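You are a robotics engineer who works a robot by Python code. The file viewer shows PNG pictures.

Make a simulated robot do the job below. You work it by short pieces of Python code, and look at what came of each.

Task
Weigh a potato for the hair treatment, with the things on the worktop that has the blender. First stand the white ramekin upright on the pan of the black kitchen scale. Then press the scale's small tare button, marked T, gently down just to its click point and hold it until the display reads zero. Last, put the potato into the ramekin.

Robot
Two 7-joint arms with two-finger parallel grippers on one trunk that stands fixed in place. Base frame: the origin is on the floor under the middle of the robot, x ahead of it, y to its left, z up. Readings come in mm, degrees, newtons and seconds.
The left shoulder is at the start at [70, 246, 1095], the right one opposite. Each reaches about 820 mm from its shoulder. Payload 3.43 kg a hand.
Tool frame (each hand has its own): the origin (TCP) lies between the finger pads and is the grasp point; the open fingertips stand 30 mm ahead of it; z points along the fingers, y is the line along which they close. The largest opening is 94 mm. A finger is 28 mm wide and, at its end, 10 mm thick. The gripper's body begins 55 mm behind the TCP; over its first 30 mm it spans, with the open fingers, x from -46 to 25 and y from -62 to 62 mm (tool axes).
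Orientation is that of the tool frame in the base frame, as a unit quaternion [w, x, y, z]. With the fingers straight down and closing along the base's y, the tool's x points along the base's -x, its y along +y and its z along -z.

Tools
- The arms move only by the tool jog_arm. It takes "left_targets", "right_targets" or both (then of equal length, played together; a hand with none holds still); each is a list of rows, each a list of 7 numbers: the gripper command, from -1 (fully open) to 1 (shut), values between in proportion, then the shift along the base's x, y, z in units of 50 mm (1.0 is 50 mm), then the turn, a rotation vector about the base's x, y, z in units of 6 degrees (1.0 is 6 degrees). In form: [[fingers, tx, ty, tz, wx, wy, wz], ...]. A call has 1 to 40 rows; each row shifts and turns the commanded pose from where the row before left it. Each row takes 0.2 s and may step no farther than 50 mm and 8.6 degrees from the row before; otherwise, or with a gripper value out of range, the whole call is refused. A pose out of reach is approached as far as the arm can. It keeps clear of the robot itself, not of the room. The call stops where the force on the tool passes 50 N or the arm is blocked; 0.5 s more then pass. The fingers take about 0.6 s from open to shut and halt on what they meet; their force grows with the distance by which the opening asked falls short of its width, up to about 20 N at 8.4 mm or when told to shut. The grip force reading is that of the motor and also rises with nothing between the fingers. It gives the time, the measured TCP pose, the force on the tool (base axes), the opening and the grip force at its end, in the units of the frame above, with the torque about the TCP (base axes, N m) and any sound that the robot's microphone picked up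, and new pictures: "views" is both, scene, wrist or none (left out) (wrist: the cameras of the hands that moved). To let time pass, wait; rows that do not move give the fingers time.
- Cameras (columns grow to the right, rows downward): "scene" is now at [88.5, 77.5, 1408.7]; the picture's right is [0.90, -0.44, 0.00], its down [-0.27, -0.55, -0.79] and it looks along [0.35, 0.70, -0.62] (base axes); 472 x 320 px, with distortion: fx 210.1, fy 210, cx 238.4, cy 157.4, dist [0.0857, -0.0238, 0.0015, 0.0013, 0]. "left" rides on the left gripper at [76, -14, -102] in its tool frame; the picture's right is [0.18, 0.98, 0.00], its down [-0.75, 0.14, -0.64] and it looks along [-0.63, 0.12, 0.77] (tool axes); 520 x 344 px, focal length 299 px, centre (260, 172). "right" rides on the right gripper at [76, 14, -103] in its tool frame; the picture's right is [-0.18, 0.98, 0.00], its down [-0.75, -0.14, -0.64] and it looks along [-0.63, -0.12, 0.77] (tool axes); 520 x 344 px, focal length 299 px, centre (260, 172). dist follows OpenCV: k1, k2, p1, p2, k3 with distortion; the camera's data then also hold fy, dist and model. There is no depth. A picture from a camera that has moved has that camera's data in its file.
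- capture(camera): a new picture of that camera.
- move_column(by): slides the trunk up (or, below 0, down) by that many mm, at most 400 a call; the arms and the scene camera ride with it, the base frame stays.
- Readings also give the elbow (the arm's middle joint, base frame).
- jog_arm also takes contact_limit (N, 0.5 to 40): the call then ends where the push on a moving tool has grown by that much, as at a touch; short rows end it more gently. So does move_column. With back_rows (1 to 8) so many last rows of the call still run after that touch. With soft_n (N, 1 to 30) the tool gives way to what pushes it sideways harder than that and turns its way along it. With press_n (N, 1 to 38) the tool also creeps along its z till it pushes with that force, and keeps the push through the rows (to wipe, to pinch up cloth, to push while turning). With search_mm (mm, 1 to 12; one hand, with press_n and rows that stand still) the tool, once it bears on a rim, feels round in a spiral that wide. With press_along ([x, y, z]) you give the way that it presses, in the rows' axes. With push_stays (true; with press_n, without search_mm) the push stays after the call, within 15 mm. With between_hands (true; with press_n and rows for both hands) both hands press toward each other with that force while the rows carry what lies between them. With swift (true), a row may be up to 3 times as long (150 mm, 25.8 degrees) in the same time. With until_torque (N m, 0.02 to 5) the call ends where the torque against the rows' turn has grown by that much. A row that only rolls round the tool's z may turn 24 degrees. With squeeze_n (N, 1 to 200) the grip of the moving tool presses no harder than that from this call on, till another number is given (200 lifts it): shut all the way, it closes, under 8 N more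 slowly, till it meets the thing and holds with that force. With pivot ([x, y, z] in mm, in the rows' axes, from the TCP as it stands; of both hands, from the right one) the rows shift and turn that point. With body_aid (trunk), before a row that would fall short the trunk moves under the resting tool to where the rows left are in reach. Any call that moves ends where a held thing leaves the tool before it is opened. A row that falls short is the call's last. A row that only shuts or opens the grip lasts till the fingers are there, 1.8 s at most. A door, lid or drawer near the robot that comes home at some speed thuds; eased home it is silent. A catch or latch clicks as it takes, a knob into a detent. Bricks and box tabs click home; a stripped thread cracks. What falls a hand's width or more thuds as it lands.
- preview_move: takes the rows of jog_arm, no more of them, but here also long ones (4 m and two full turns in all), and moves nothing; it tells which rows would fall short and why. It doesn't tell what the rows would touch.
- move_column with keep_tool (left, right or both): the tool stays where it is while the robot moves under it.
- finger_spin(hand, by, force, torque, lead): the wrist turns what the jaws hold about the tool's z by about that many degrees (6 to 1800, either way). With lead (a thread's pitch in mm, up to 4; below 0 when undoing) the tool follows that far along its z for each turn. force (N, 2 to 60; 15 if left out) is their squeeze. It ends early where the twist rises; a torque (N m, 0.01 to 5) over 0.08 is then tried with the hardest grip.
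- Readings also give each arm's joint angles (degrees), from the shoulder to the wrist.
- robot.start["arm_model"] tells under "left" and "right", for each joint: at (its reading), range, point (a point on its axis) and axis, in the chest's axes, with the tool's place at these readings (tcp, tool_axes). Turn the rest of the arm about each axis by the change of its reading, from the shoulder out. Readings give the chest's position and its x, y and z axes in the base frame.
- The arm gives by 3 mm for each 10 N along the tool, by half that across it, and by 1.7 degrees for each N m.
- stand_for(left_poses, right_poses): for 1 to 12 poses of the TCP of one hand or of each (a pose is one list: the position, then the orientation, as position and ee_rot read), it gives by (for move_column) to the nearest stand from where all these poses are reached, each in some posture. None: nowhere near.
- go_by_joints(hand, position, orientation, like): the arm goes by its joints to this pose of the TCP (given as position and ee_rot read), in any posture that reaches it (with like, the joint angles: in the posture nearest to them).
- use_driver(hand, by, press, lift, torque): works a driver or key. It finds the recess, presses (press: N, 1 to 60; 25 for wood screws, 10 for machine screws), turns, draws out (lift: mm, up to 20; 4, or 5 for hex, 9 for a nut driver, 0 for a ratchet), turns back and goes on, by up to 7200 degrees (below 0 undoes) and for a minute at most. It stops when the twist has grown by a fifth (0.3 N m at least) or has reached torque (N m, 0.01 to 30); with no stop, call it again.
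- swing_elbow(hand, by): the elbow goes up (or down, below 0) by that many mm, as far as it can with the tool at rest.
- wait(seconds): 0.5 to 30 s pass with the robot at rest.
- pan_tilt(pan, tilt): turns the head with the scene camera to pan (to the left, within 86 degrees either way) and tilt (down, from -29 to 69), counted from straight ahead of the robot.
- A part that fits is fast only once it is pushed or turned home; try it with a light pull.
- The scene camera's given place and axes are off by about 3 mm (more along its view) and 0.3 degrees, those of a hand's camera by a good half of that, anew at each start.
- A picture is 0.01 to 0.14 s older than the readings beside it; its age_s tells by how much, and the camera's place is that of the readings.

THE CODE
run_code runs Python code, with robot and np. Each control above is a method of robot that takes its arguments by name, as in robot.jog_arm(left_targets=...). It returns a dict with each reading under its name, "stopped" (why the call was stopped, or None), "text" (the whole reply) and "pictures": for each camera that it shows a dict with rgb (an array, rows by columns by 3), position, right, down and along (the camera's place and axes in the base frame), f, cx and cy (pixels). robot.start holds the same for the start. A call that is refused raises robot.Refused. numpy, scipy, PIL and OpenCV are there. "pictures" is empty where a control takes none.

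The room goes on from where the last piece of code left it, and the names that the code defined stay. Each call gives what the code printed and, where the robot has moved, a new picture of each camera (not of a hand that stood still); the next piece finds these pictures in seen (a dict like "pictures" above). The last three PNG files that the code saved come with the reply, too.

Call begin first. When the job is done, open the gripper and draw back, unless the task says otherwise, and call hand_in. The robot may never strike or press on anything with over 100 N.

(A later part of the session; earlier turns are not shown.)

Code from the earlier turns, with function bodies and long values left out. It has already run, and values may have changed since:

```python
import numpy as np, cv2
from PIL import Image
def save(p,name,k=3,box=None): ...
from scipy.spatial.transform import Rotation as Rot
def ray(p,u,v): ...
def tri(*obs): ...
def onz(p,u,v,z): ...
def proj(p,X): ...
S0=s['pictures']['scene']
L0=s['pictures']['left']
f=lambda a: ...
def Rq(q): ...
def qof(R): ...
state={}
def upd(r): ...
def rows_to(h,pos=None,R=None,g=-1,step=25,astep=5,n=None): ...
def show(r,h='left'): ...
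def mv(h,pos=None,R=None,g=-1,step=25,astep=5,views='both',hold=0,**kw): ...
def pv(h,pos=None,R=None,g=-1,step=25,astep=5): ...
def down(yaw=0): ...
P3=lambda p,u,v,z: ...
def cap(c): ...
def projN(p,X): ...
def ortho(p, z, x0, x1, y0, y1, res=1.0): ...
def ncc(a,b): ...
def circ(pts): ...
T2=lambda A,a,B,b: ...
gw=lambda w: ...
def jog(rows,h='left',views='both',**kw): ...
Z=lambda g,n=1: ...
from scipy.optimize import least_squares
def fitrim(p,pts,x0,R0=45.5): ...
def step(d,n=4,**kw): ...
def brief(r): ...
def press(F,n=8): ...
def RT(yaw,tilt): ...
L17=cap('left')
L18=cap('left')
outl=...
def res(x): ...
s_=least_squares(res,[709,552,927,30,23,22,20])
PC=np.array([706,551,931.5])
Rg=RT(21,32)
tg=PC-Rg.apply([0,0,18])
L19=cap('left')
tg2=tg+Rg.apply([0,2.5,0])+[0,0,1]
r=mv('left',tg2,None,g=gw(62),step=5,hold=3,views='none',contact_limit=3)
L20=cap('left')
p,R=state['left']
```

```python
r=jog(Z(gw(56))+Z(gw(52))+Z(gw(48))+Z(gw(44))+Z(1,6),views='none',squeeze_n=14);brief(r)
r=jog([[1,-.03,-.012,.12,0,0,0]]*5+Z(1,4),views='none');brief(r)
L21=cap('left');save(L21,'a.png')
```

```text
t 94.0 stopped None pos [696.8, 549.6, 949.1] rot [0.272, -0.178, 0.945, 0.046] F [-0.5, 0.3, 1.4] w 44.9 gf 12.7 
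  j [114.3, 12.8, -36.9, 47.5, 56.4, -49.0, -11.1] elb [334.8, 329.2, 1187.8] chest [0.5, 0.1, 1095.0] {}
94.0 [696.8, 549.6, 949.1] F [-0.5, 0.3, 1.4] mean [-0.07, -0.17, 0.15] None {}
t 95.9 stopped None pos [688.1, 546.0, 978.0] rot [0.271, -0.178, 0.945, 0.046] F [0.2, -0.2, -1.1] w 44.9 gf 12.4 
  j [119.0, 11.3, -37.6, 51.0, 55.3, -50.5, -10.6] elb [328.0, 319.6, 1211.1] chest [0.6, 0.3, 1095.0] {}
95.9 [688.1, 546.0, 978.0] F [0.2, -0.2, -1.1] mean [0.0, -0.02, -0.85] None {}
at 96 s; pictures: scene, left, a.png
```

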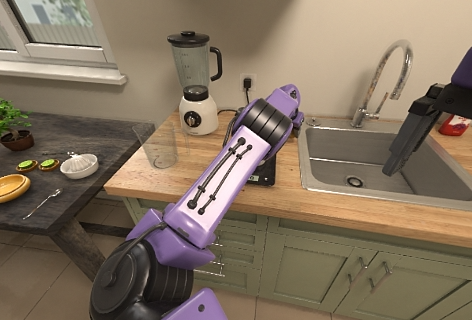

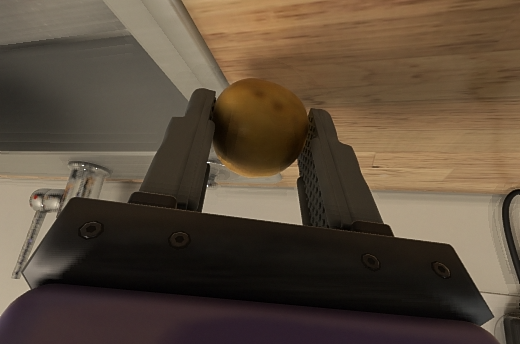

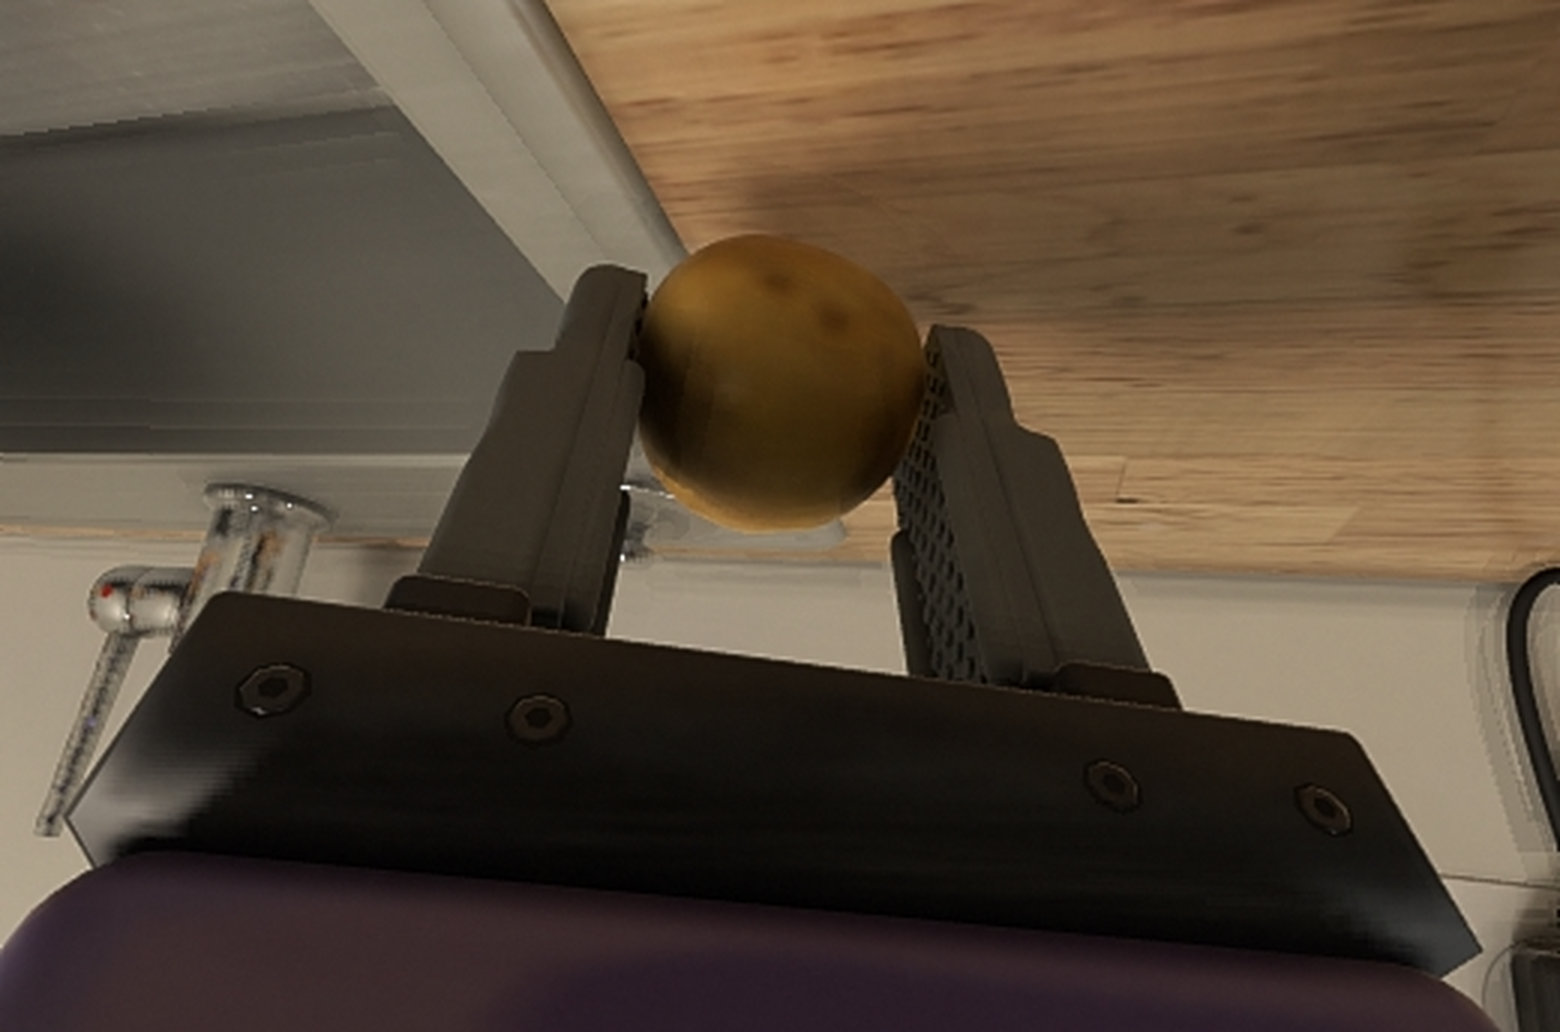

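```python
p,R=state['left']
def ontool(P,p,R,u,v,ax,val):
    o,d=ray(P,f(u),f(v));o=R.inv().apply(o-p);d=R.inv().apply(d);return (o+d*(val-o[ax])/d[ax]).round(1)
for n,a in [('tip in L',(645,272)),('tip out L',(585,270)),('step in L',(555,350)),('step out L',(517,352)),('L2',(485,440)),('tip in R',(932,326)),('tip out R',(990,340)),('step in R',(1014,425)),('step out R',(1057,440)),('R2',(1082,520))]:
    print(n,ontool(L21,p,R,*a,0,14))
print('potato',ontool(L21,p,R,782,382,1,0),ontool(L21,p,R,782,382,0,0),ontool(L21,p,R,782,382,0,3))
r=mv('left',[640,540,1060],RT(21,25),g=1,step=20,views='none')
r=mv('left',[497,533,1050],RT(21,0),g=1,step=18,astep=3,hold=3,views='none');brief(r)
L22=cap('left');save(L22,'a.png')
```

```text
tip in L [ 14.  -25.1  26. ]
tip out L [ 14.  -33.6  23.3]
step in L [ 14.  -33.4  -0.3]
step out L [ 14.  -37.8  -2.2]
L2 [ 14. -37. -21.]
tip in R [14.  19.6 24.4]
tip out R [14.  28.7 23. ]
step in R [14.  27.7 -0.7]
step out R [14.  33.3 -2.7]
R2 [ 14.   32.3 -19.5]
potato [-8.1 -0.  37.6] [ 0.  -1.5 24.1] [ 3.  -2.  19.1]
t 97.5 stopped None pos [640.6, 540.0, 1061.1] rot [0.214, -0.178, 0.96, 0.044] F [0.5, 0.5, -0.7] w 44.9 gf 12.7 
  j [130.5, 8.1, -41.9, 56.4, 53.4, -66.4, -3.7] elb [300.8, 306.8, 1264.3] chest [0.6, 0.4, 1094.5] {}
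t 99.9 stopped None pos [498.0, 533.1, 1048.7] rot [0.001, -0.183, 0.983, 0.0] F [-0.4, -1.2, -0.6] w 44.9 gf 12.8 
  j [140.5, 5.7, -46.1, 74.1, 51.0, -88.7, -0.8] elb [268.3, 297.2, 1304.2] chest [0.7, 0.2, 1094.7] {}
99.9 [498.0, 533.1, 1048.7] F [-0.4, -1.2, -0.6] mean [-0.28, -0.26, -0.85] None {}
at 100 s; pictures: scene, left, a.png
```

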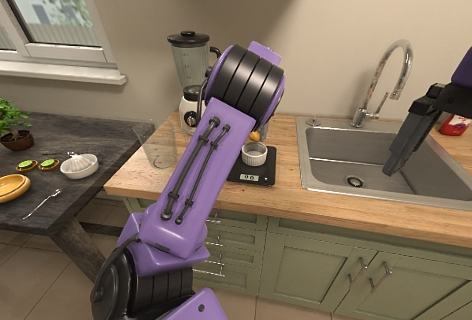

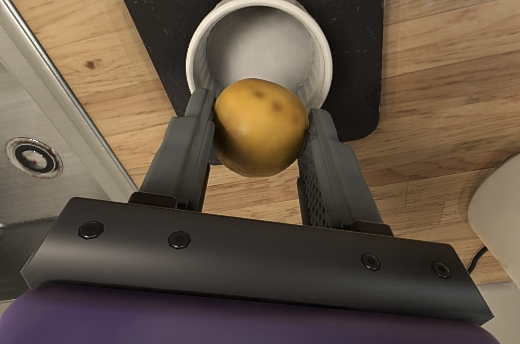

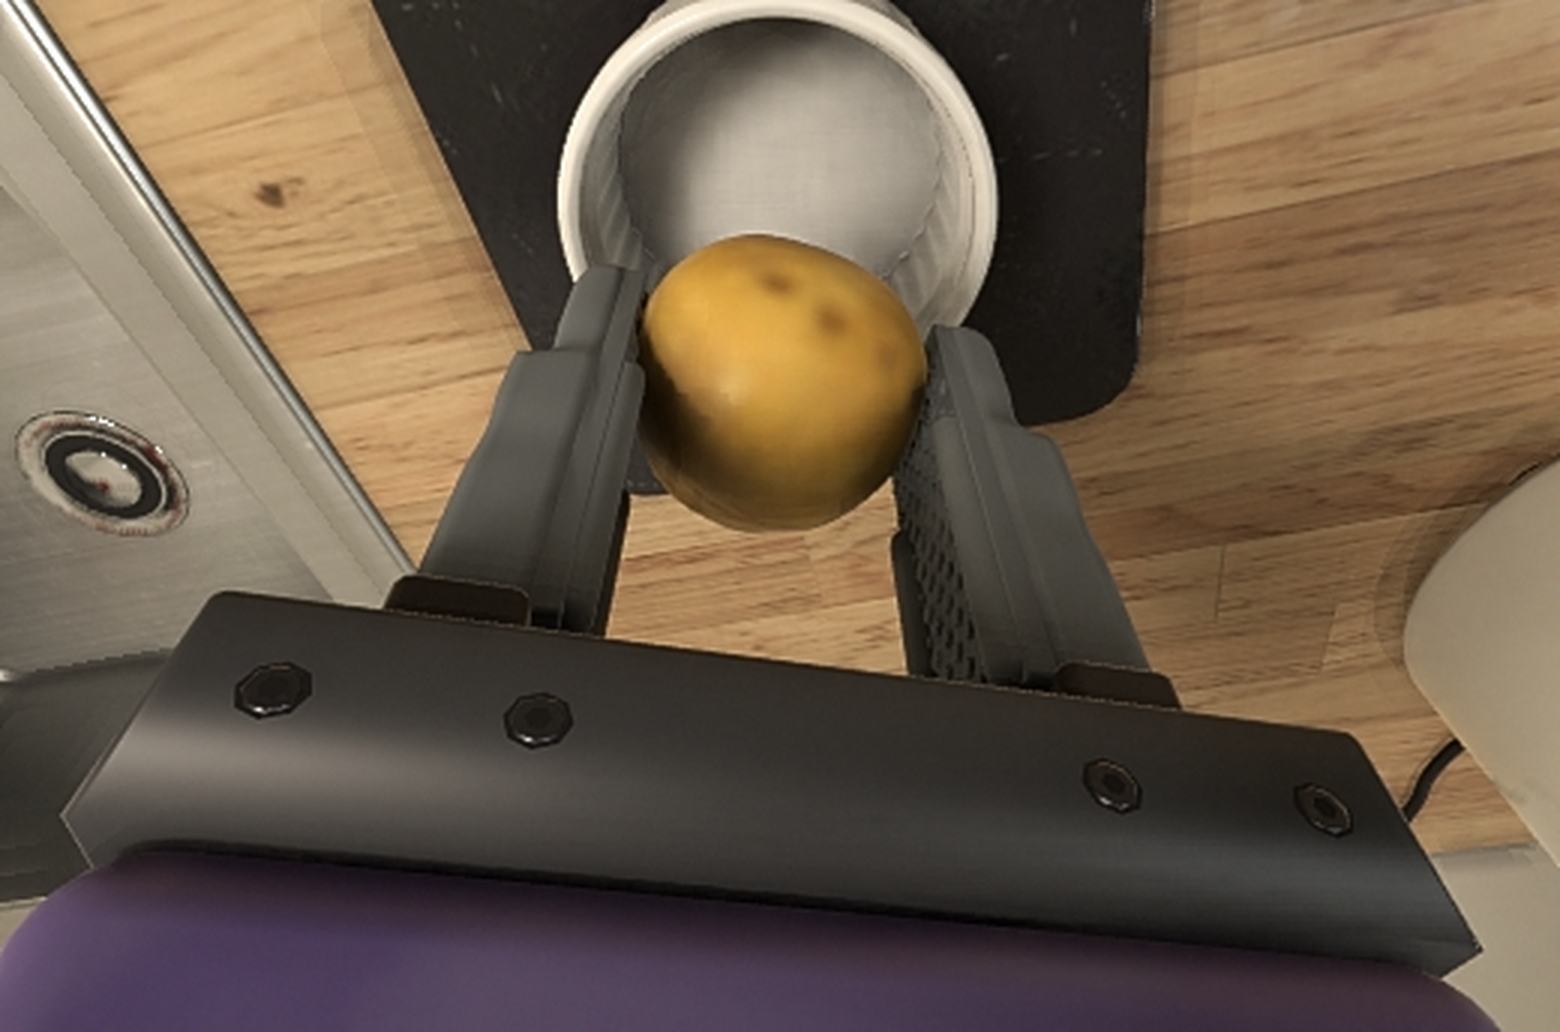

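```python
rp=[(557,185),(575,110),(640,25),(905,25),(975,110),(998,200),(990,265),(960,325),(570,270)]
for z in(970,973,976): print(z,circ(np.array([P3(L22,*a,z) for a in rp])))
c,_=circ(np.array([P3(L22,*a,973) for a in rp]))
p,R=state['left']
c=c+R.apply([0,2.4,0])[:2];print(c)
r=mv('left',[c[0],c[1],1008],None,g=1,step=10,hold=3,views='none',contact_limit=3);brief(r)
L23=cap('left');save(L23,'a.png')
```

```text
970 (array([496.7, 530.7]), np.float64(45.6))
973 (array([495.6, 530.1]), np.float64(44.8))
976 (array([494.6, 529.4]), np.float64(44.1))
[494.73634193 532.33921727]
t 102.3 stopped None pos [493.6, 532.2, 1009.7] rot [0.002, -0.183, 0.983, 0.0] F [0.6, -0.2, -1.4] w 44.9 gf 12.7 
  j [138.7, 5.5, -45.0, 78.7, 49.9, -81.4, -5.2] elb [277.6, 295.7, 1296.3] chest [0.6, 0.3, 1094.8] {}
102.3 [493.6, 532.2, 1009.7] F [0.6, -0.2, -1.4] mean [-0.16, -0.12, -0.62] None {}
at 102 s; pictures: scene, left, a.png
```

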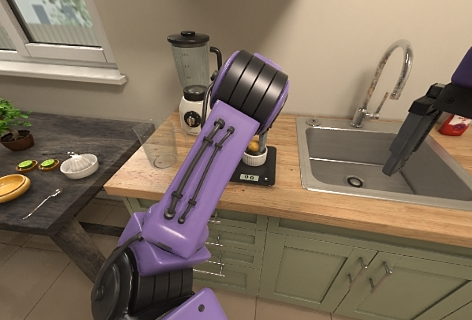

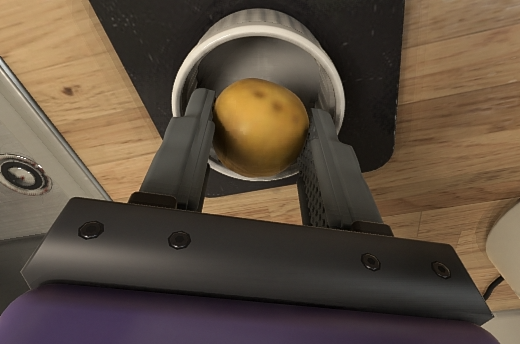

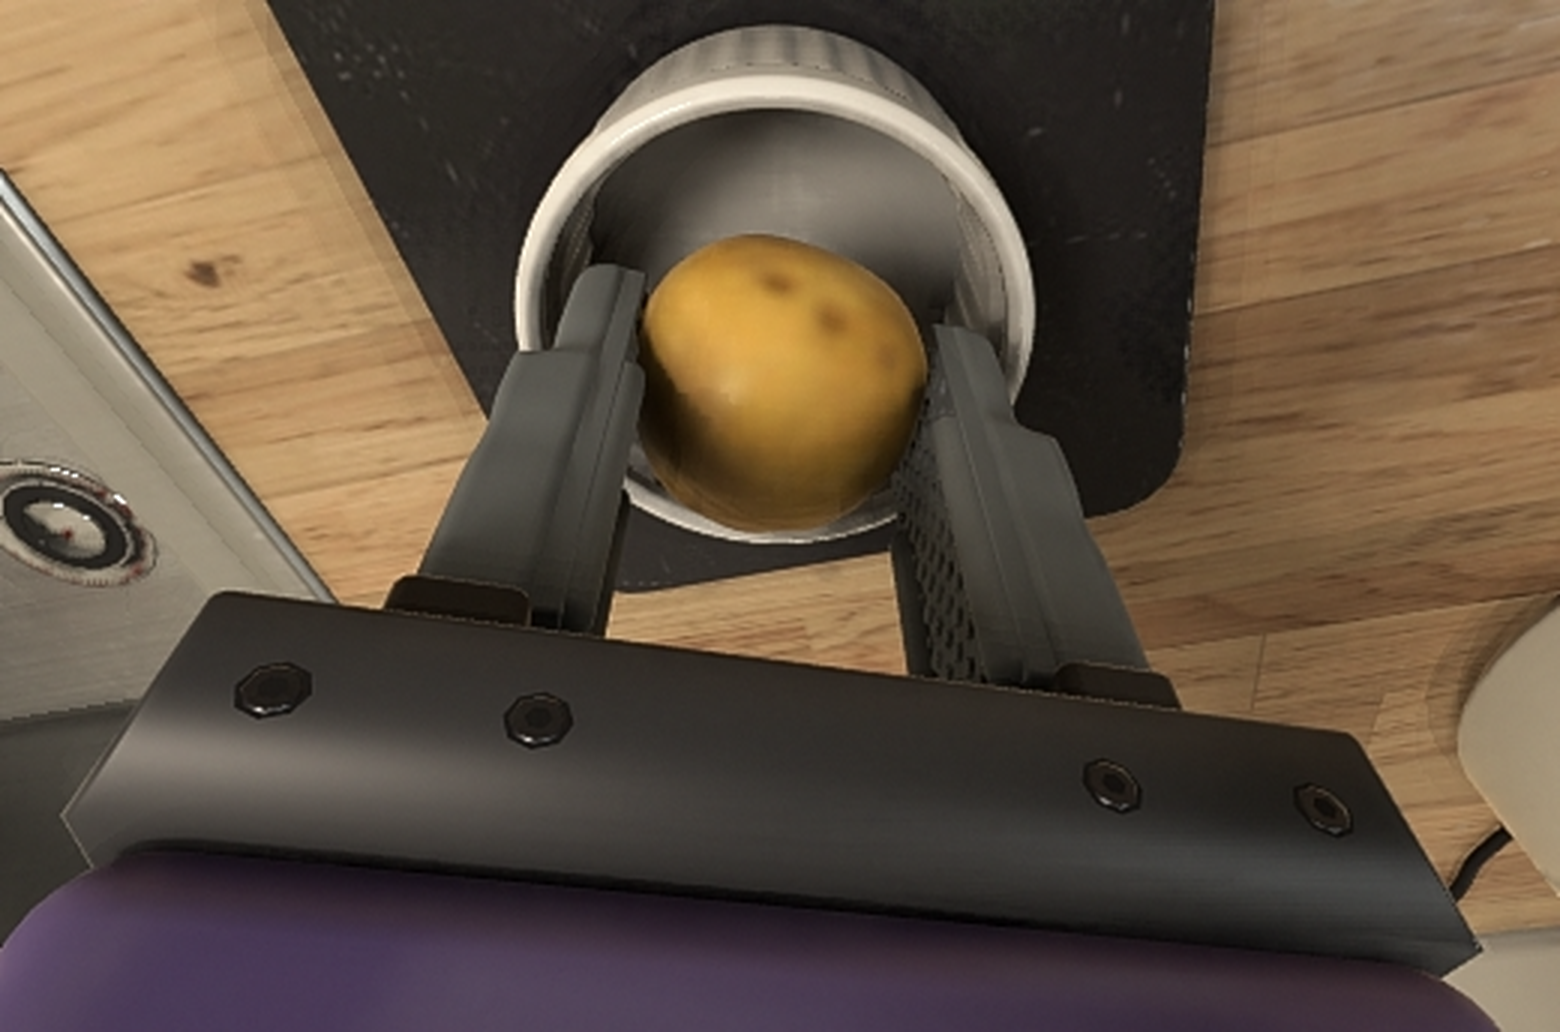

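```python
print(circ(np.array([P3(L23,*a,972) for a in [(515,305),(545,195),(630,105),(780,74),(930,120),(1010,215),(1036,320),(780,544),(680,527),(880,527)]])))
r=jog([[1,.006,0,-4/50,0,0,0]]*5+Z(1,3),views='none',contact_limit=3);brief(r)
r=jog([[1,0,0,-1.2/50,0,0,0]]*14+Z(1,3),views='none',contact_limit=2);brief(r)
r=upd(robot.wait(seconds=1));brief(r)
L24=cap('left');save(L24,'a.png');save(cap('scene'),'b.png',8,(210,120,300,200))
```

```text
(array([496.8, 532. ]), np.float64(45.3))
t 104.1 stopped None pos [495.4, 531.2, 990.0] rot [0.002, -0.183, 0.983, 0.0] F [0.0, 0.3, -1.4] w 44.9 gf 12.7 
  j [137.1, 6.0, -44.2, 79.6, 49.5, -78.3, -6.7] elb [281.5, 295.6, 1288.3] chest [0.6, 0.2, 1094.7] {}
104.1 [495.4, 531.2, 990.0] F [0.0, 0.3, -1.4] mean [0.15, 0.01, -1.2] None {}
t 105.9 stopped stopped in row 7 (left hand): the force on the tool changed by as much as was asked; the commanded pose now lies on the row's line, as far along as the tool got pos [496.1, 532.6, 983.0] rot [0.002, -0.183, 0.983, 0.0] F [-0.6, 0.9, -0.4] w 44.9 gf 12.7 
  j [136.7, 6.3, -44.0, 79.7, 49.3, -77.6, -7.0] elb [281.0, 298.1, 1290.2] chest [0.7, 0.2, 1094.7] {}
105.9 [496.1, 532.6, 983.0] F [-0.6, 0.9, -0.4] mean None stopped in row 7 (left hand): the force on the tool changed by as much as was asked; the commanded pose now lies on the row's line, as far along as the tool got {'stopped in row 7 (left hand)': "the force on the tool changed by as much as was asked; the commanded pose now lies on the row's line, as far along as the tool got"}
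106.9 [495.9, 532.5, 983.0] F [-1.0, -0.6, -0.9] mean [-0.14, -0.23, -0.35] None {}
at 107 s; pictures: scene, left, a.png, b.png
```

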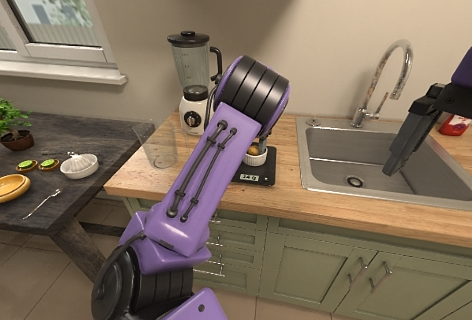

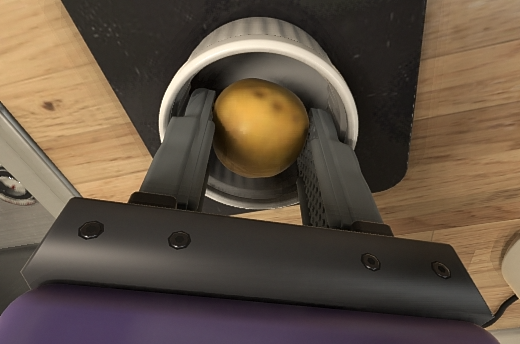

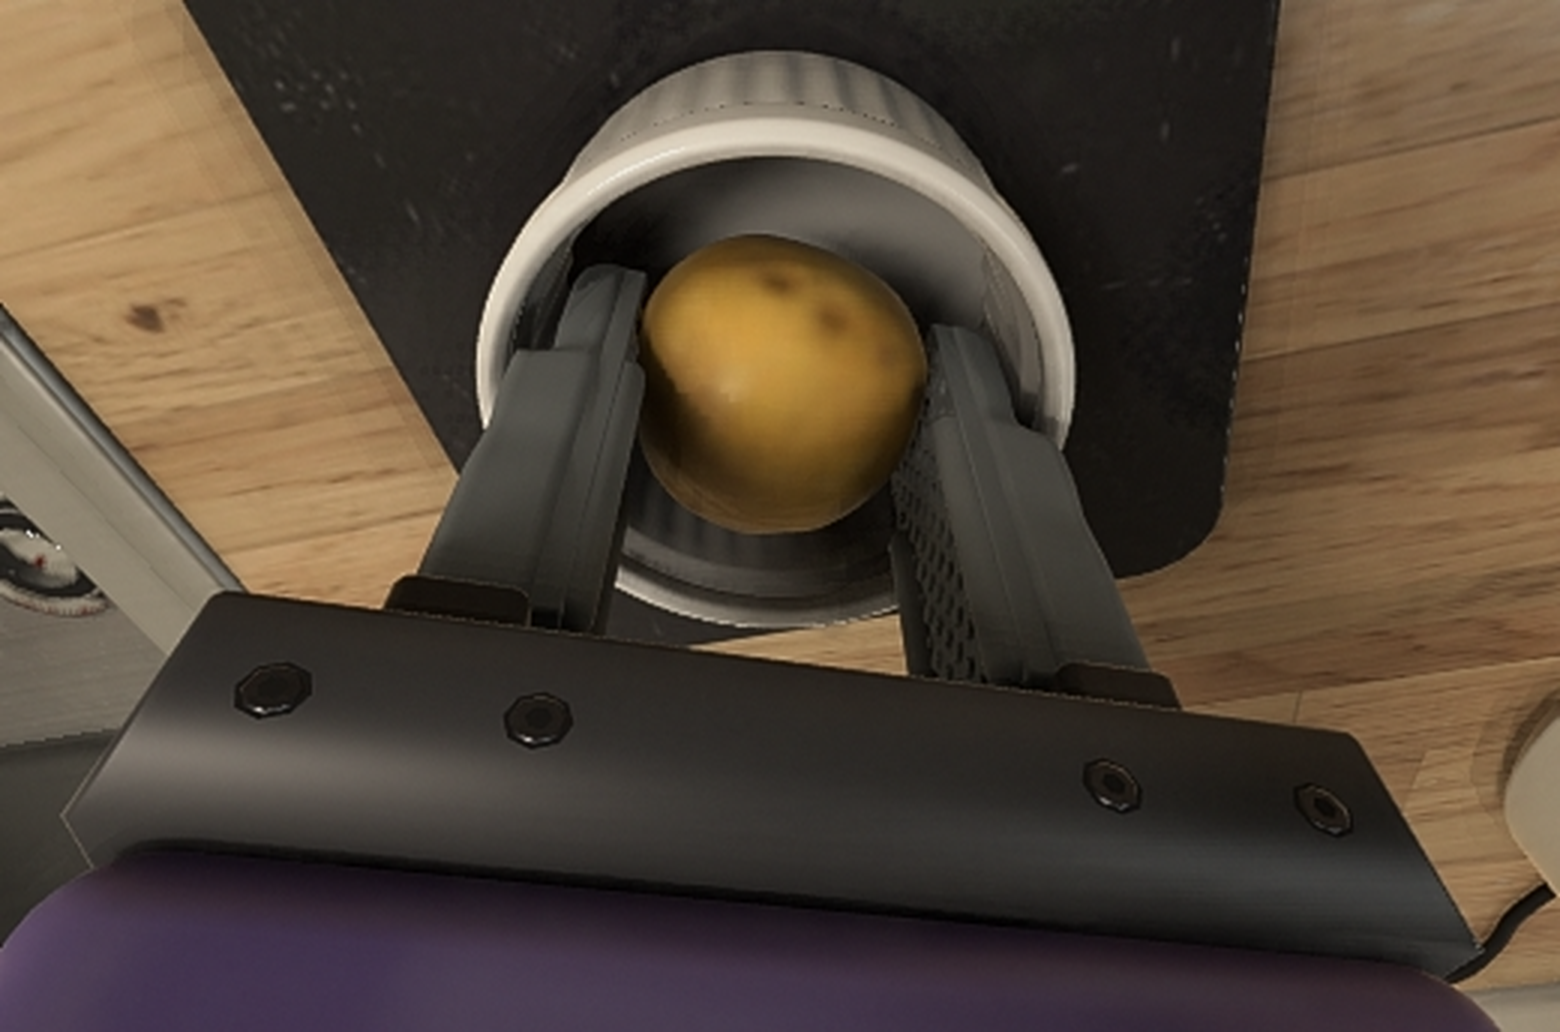

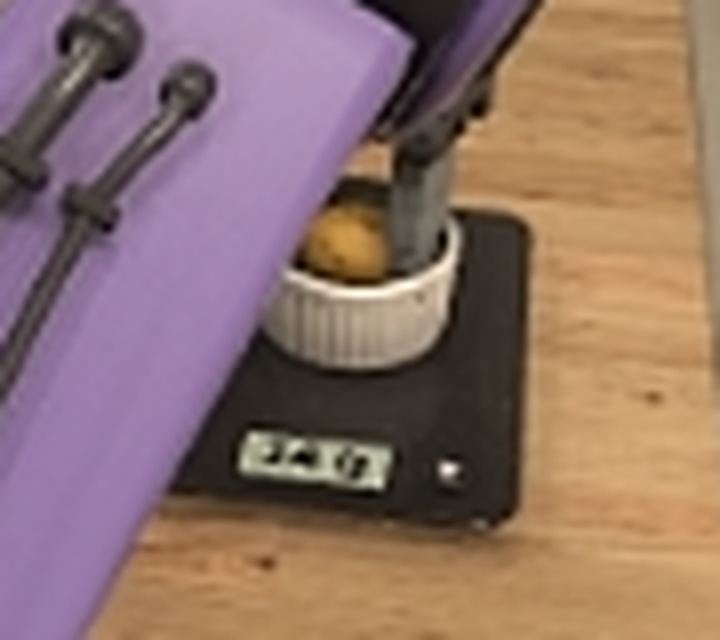

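```python
r=jog(Z(gw(51),7),views='none');brief(r)
L25=cap('left');save(L25,'a.png',2)
r=jog([[gw(51),0,0,3/50,0,0,0]]*4+Z(gw(51),3),views='none',contact_limit=2.5);brief(r)
L26=cap('left');save(L26,'b.png',2)
```

```text
t 108.7 stopped None pos [495.6, 532.2, 983.0] rot [0.002, -0.183, 0.983, 0.0] F [0.2, 0.1, 0.7] w 51.1 gf 0.1 
  j [136.7, 6.3, -43.9, 79.8, 49.3, -77.5, -7.1] elb [281.0, 298.1, 1290.2] chest [0.3, -0.1, 1094.8] {}
108.7 [495.6, 532.2, 983.0] F [0.2, 0.1, 0.7] mean [-0.26, 0.04, 0.35] None {}
t 110.3 stopped None pos [495.5, 531.6, 997.1] rot [0.002, -0.183, 0.983, 0.0] F [-0.9, 0.2, 0.4] w 51.1 gf 0.0 
  j [137.7, 6.3, -44.2, 78.9, 49.1, -79.4, -5.9] elb [275.2, 298.0, 1293.1] chest [0.5, 0.0, 1094.7] {}
110.3 [495.5, 531.6, 997.1] F [-0.9, 0.2, 0.4] mean [0.03, -0.38, -0.01] None {}
at 110 s; pictures: scene, left, a.png, b.png
```

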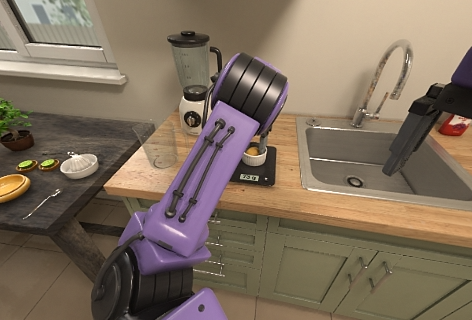

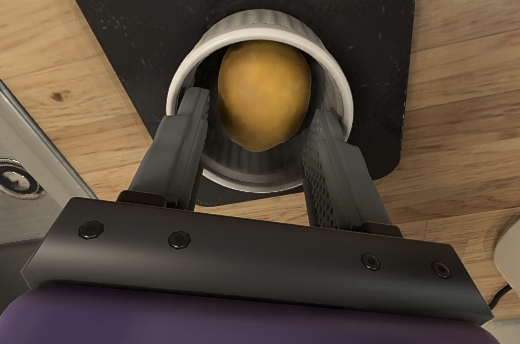

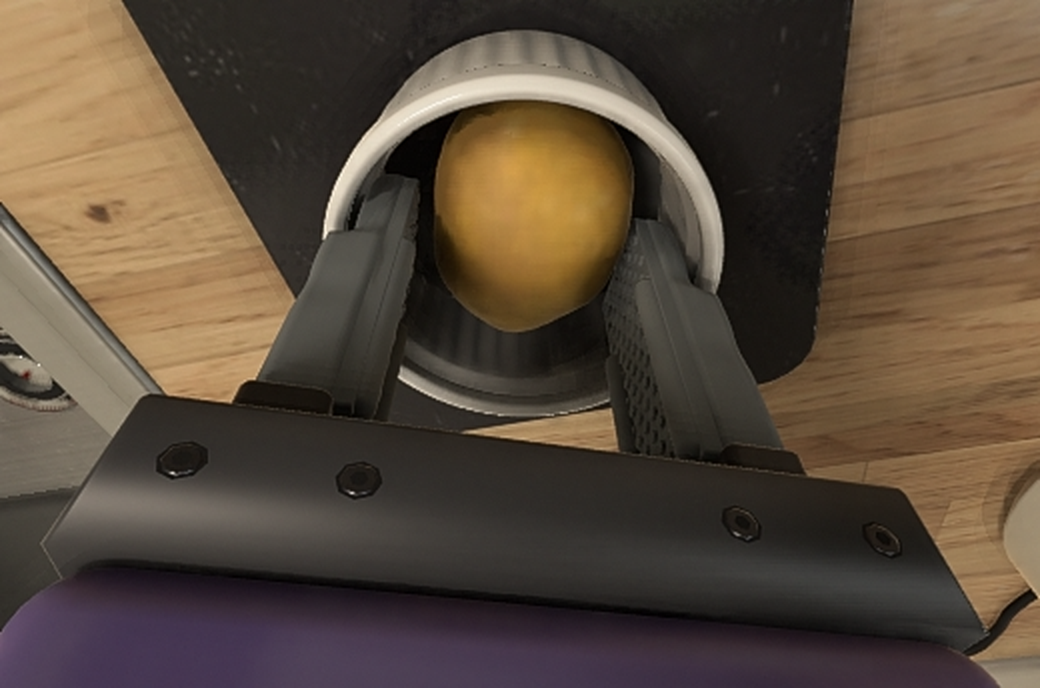

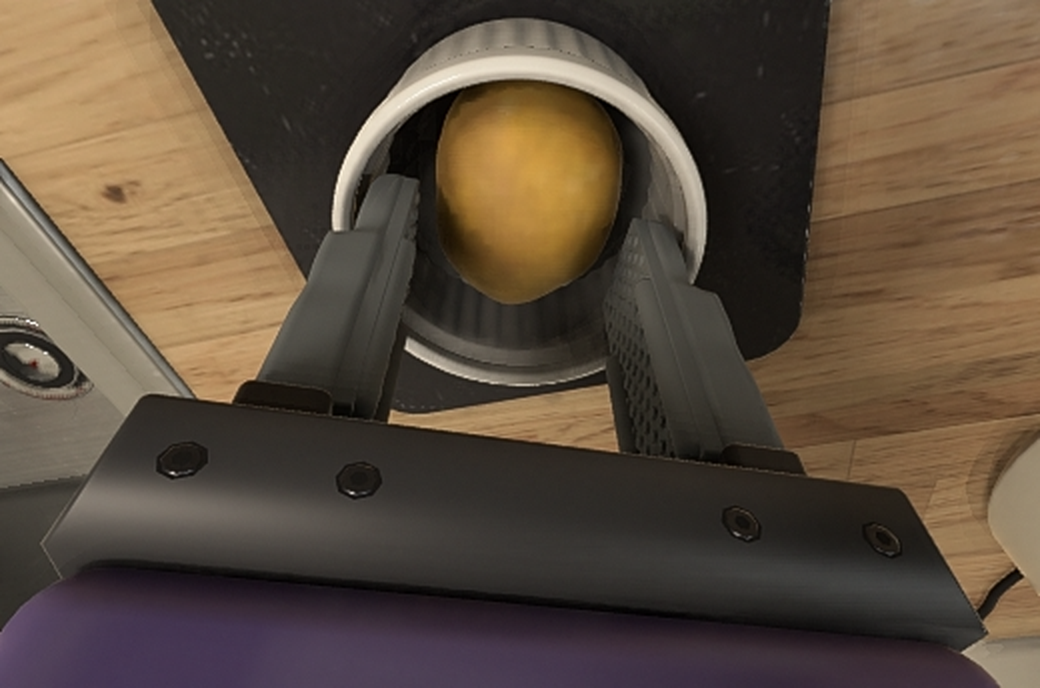

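```python
r=mv('left',state['left'][0]+[0,0,70],None,g=gw(51),step=12,views='none')
pv('left',[375,465,1170],RT(10,0))
r=mv('left',[375,465,1170],RT(10,0),g=-1,step=22,hold=3,views='none',squeeze_n=200)
r=upd(robot.wait(seconds=3));brief(r)
L27=cap('left');save(L27,'a.png')
print('T now',P3(L27,0,0,928))
Image.fromarray(np.hstack([ortho(L,927,330,640,370,680,.5) for L in (L0,L27)])).save('b.png')
```

```text
t 112.1 stopped None pos [495.2, 530.3, 1068.1] rot [0.002, -0.183, 0.983, 0.0] F [-0.4, 0.3, 0.2] w 51.1 gf 0.1 
  j [143.2, 6.2, -44.8, 73.5, 48.7, -90.7, 1.6] elb [257.0, 299.9, 1309.5] chest [0.5, -0.2, 1094.7] {}
every row is in reach
t 114.9 stopped None pos [373.4, 465.9, 1168.0] rot [-0.002, -0.087, 0.996, 0.0] F [0.8, 0.1, 0.1] w 94.3 gf 0.0 
  j [167.9, -10.2, -48.4, 97.1, 46.5, -99.7, -8.6] elb [152.1, 219.0, 1373.2] chest [0.5, 0.0, 1094.4] {}
117.9 [373.3, 465.8, 1168.1] F [-0.6, -0.5, 0.3] mean [-0.1, 0.1, 0.08] None {}
T now [450.  213.9 928. ]
at 118 s; pictures: scene, left, a.png, b.png
```

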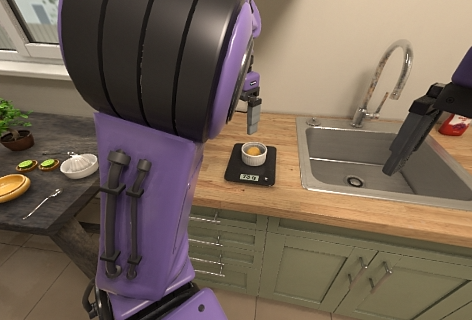

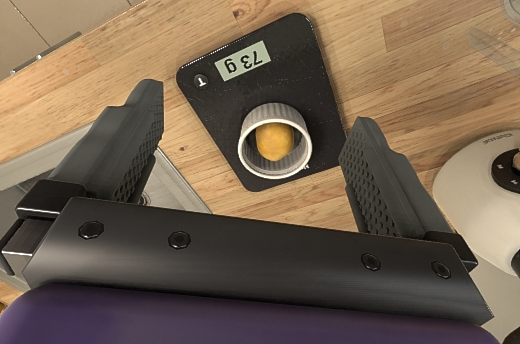

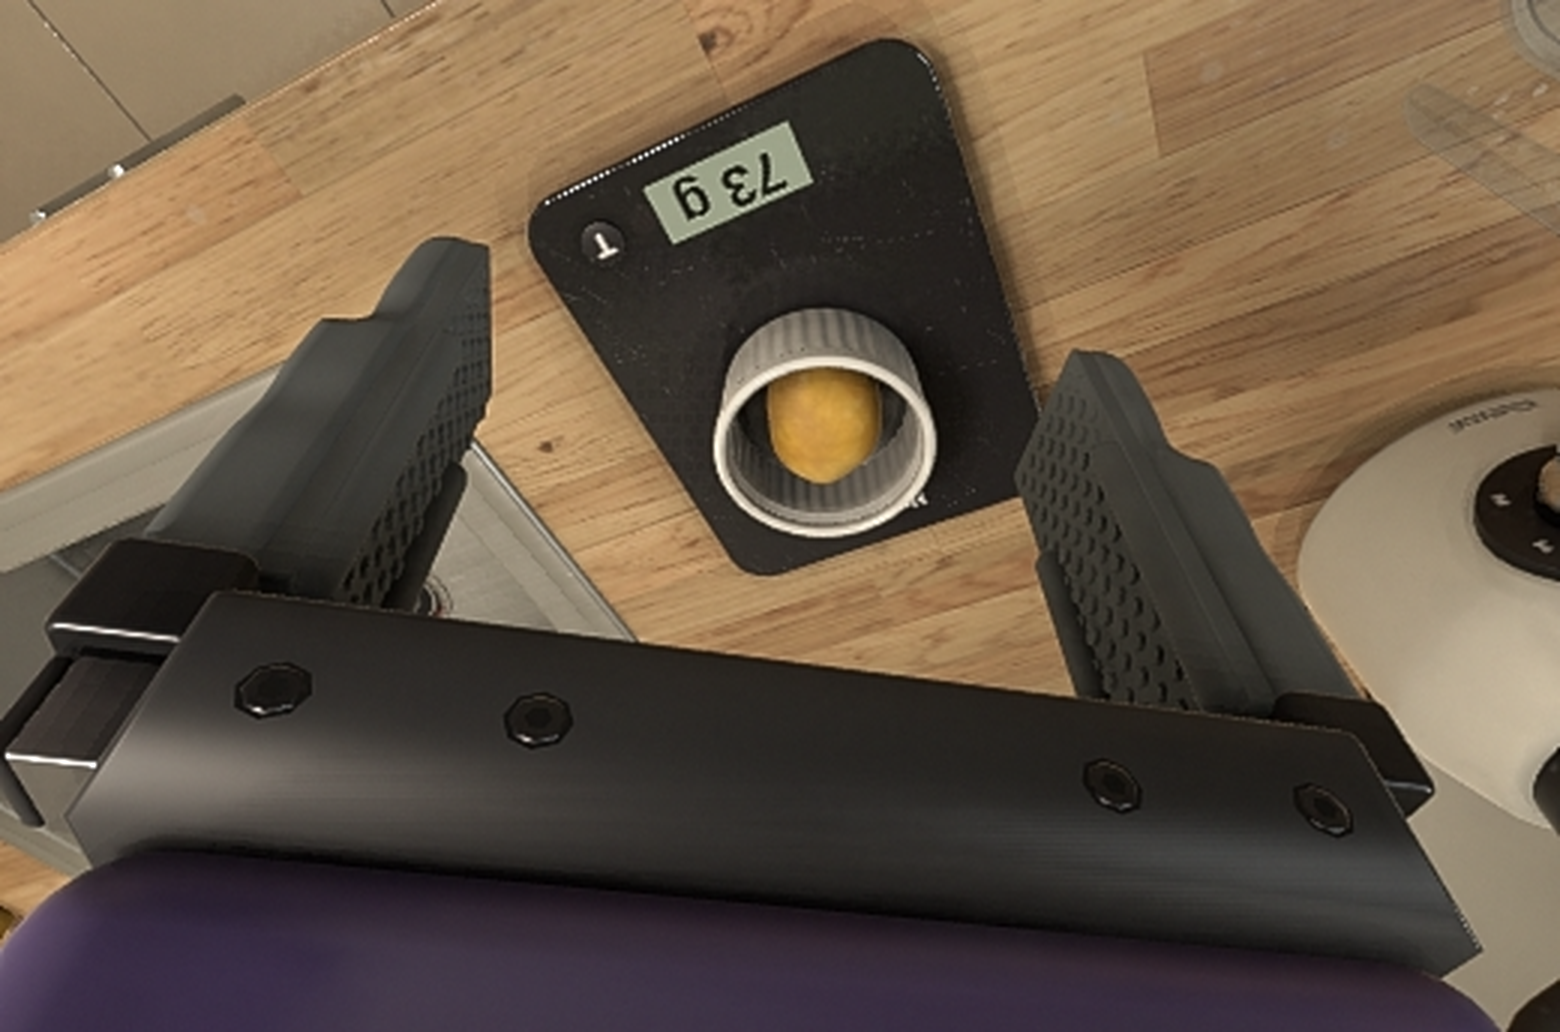

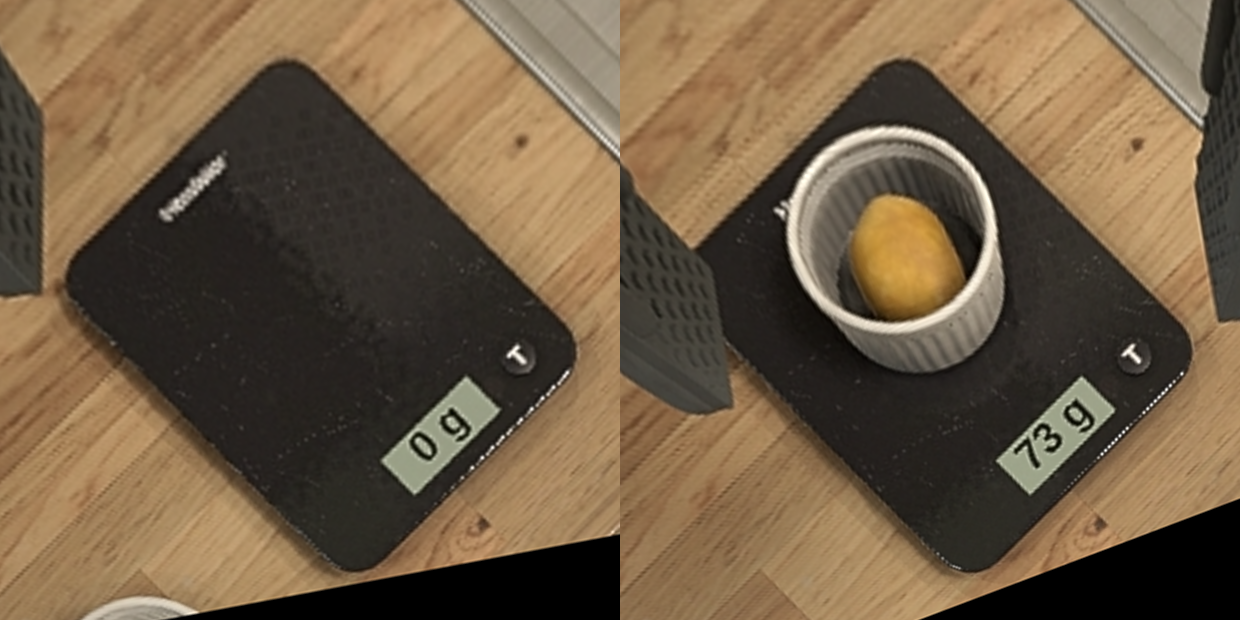

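Request:
hand_in()

```text
Handed in.
```

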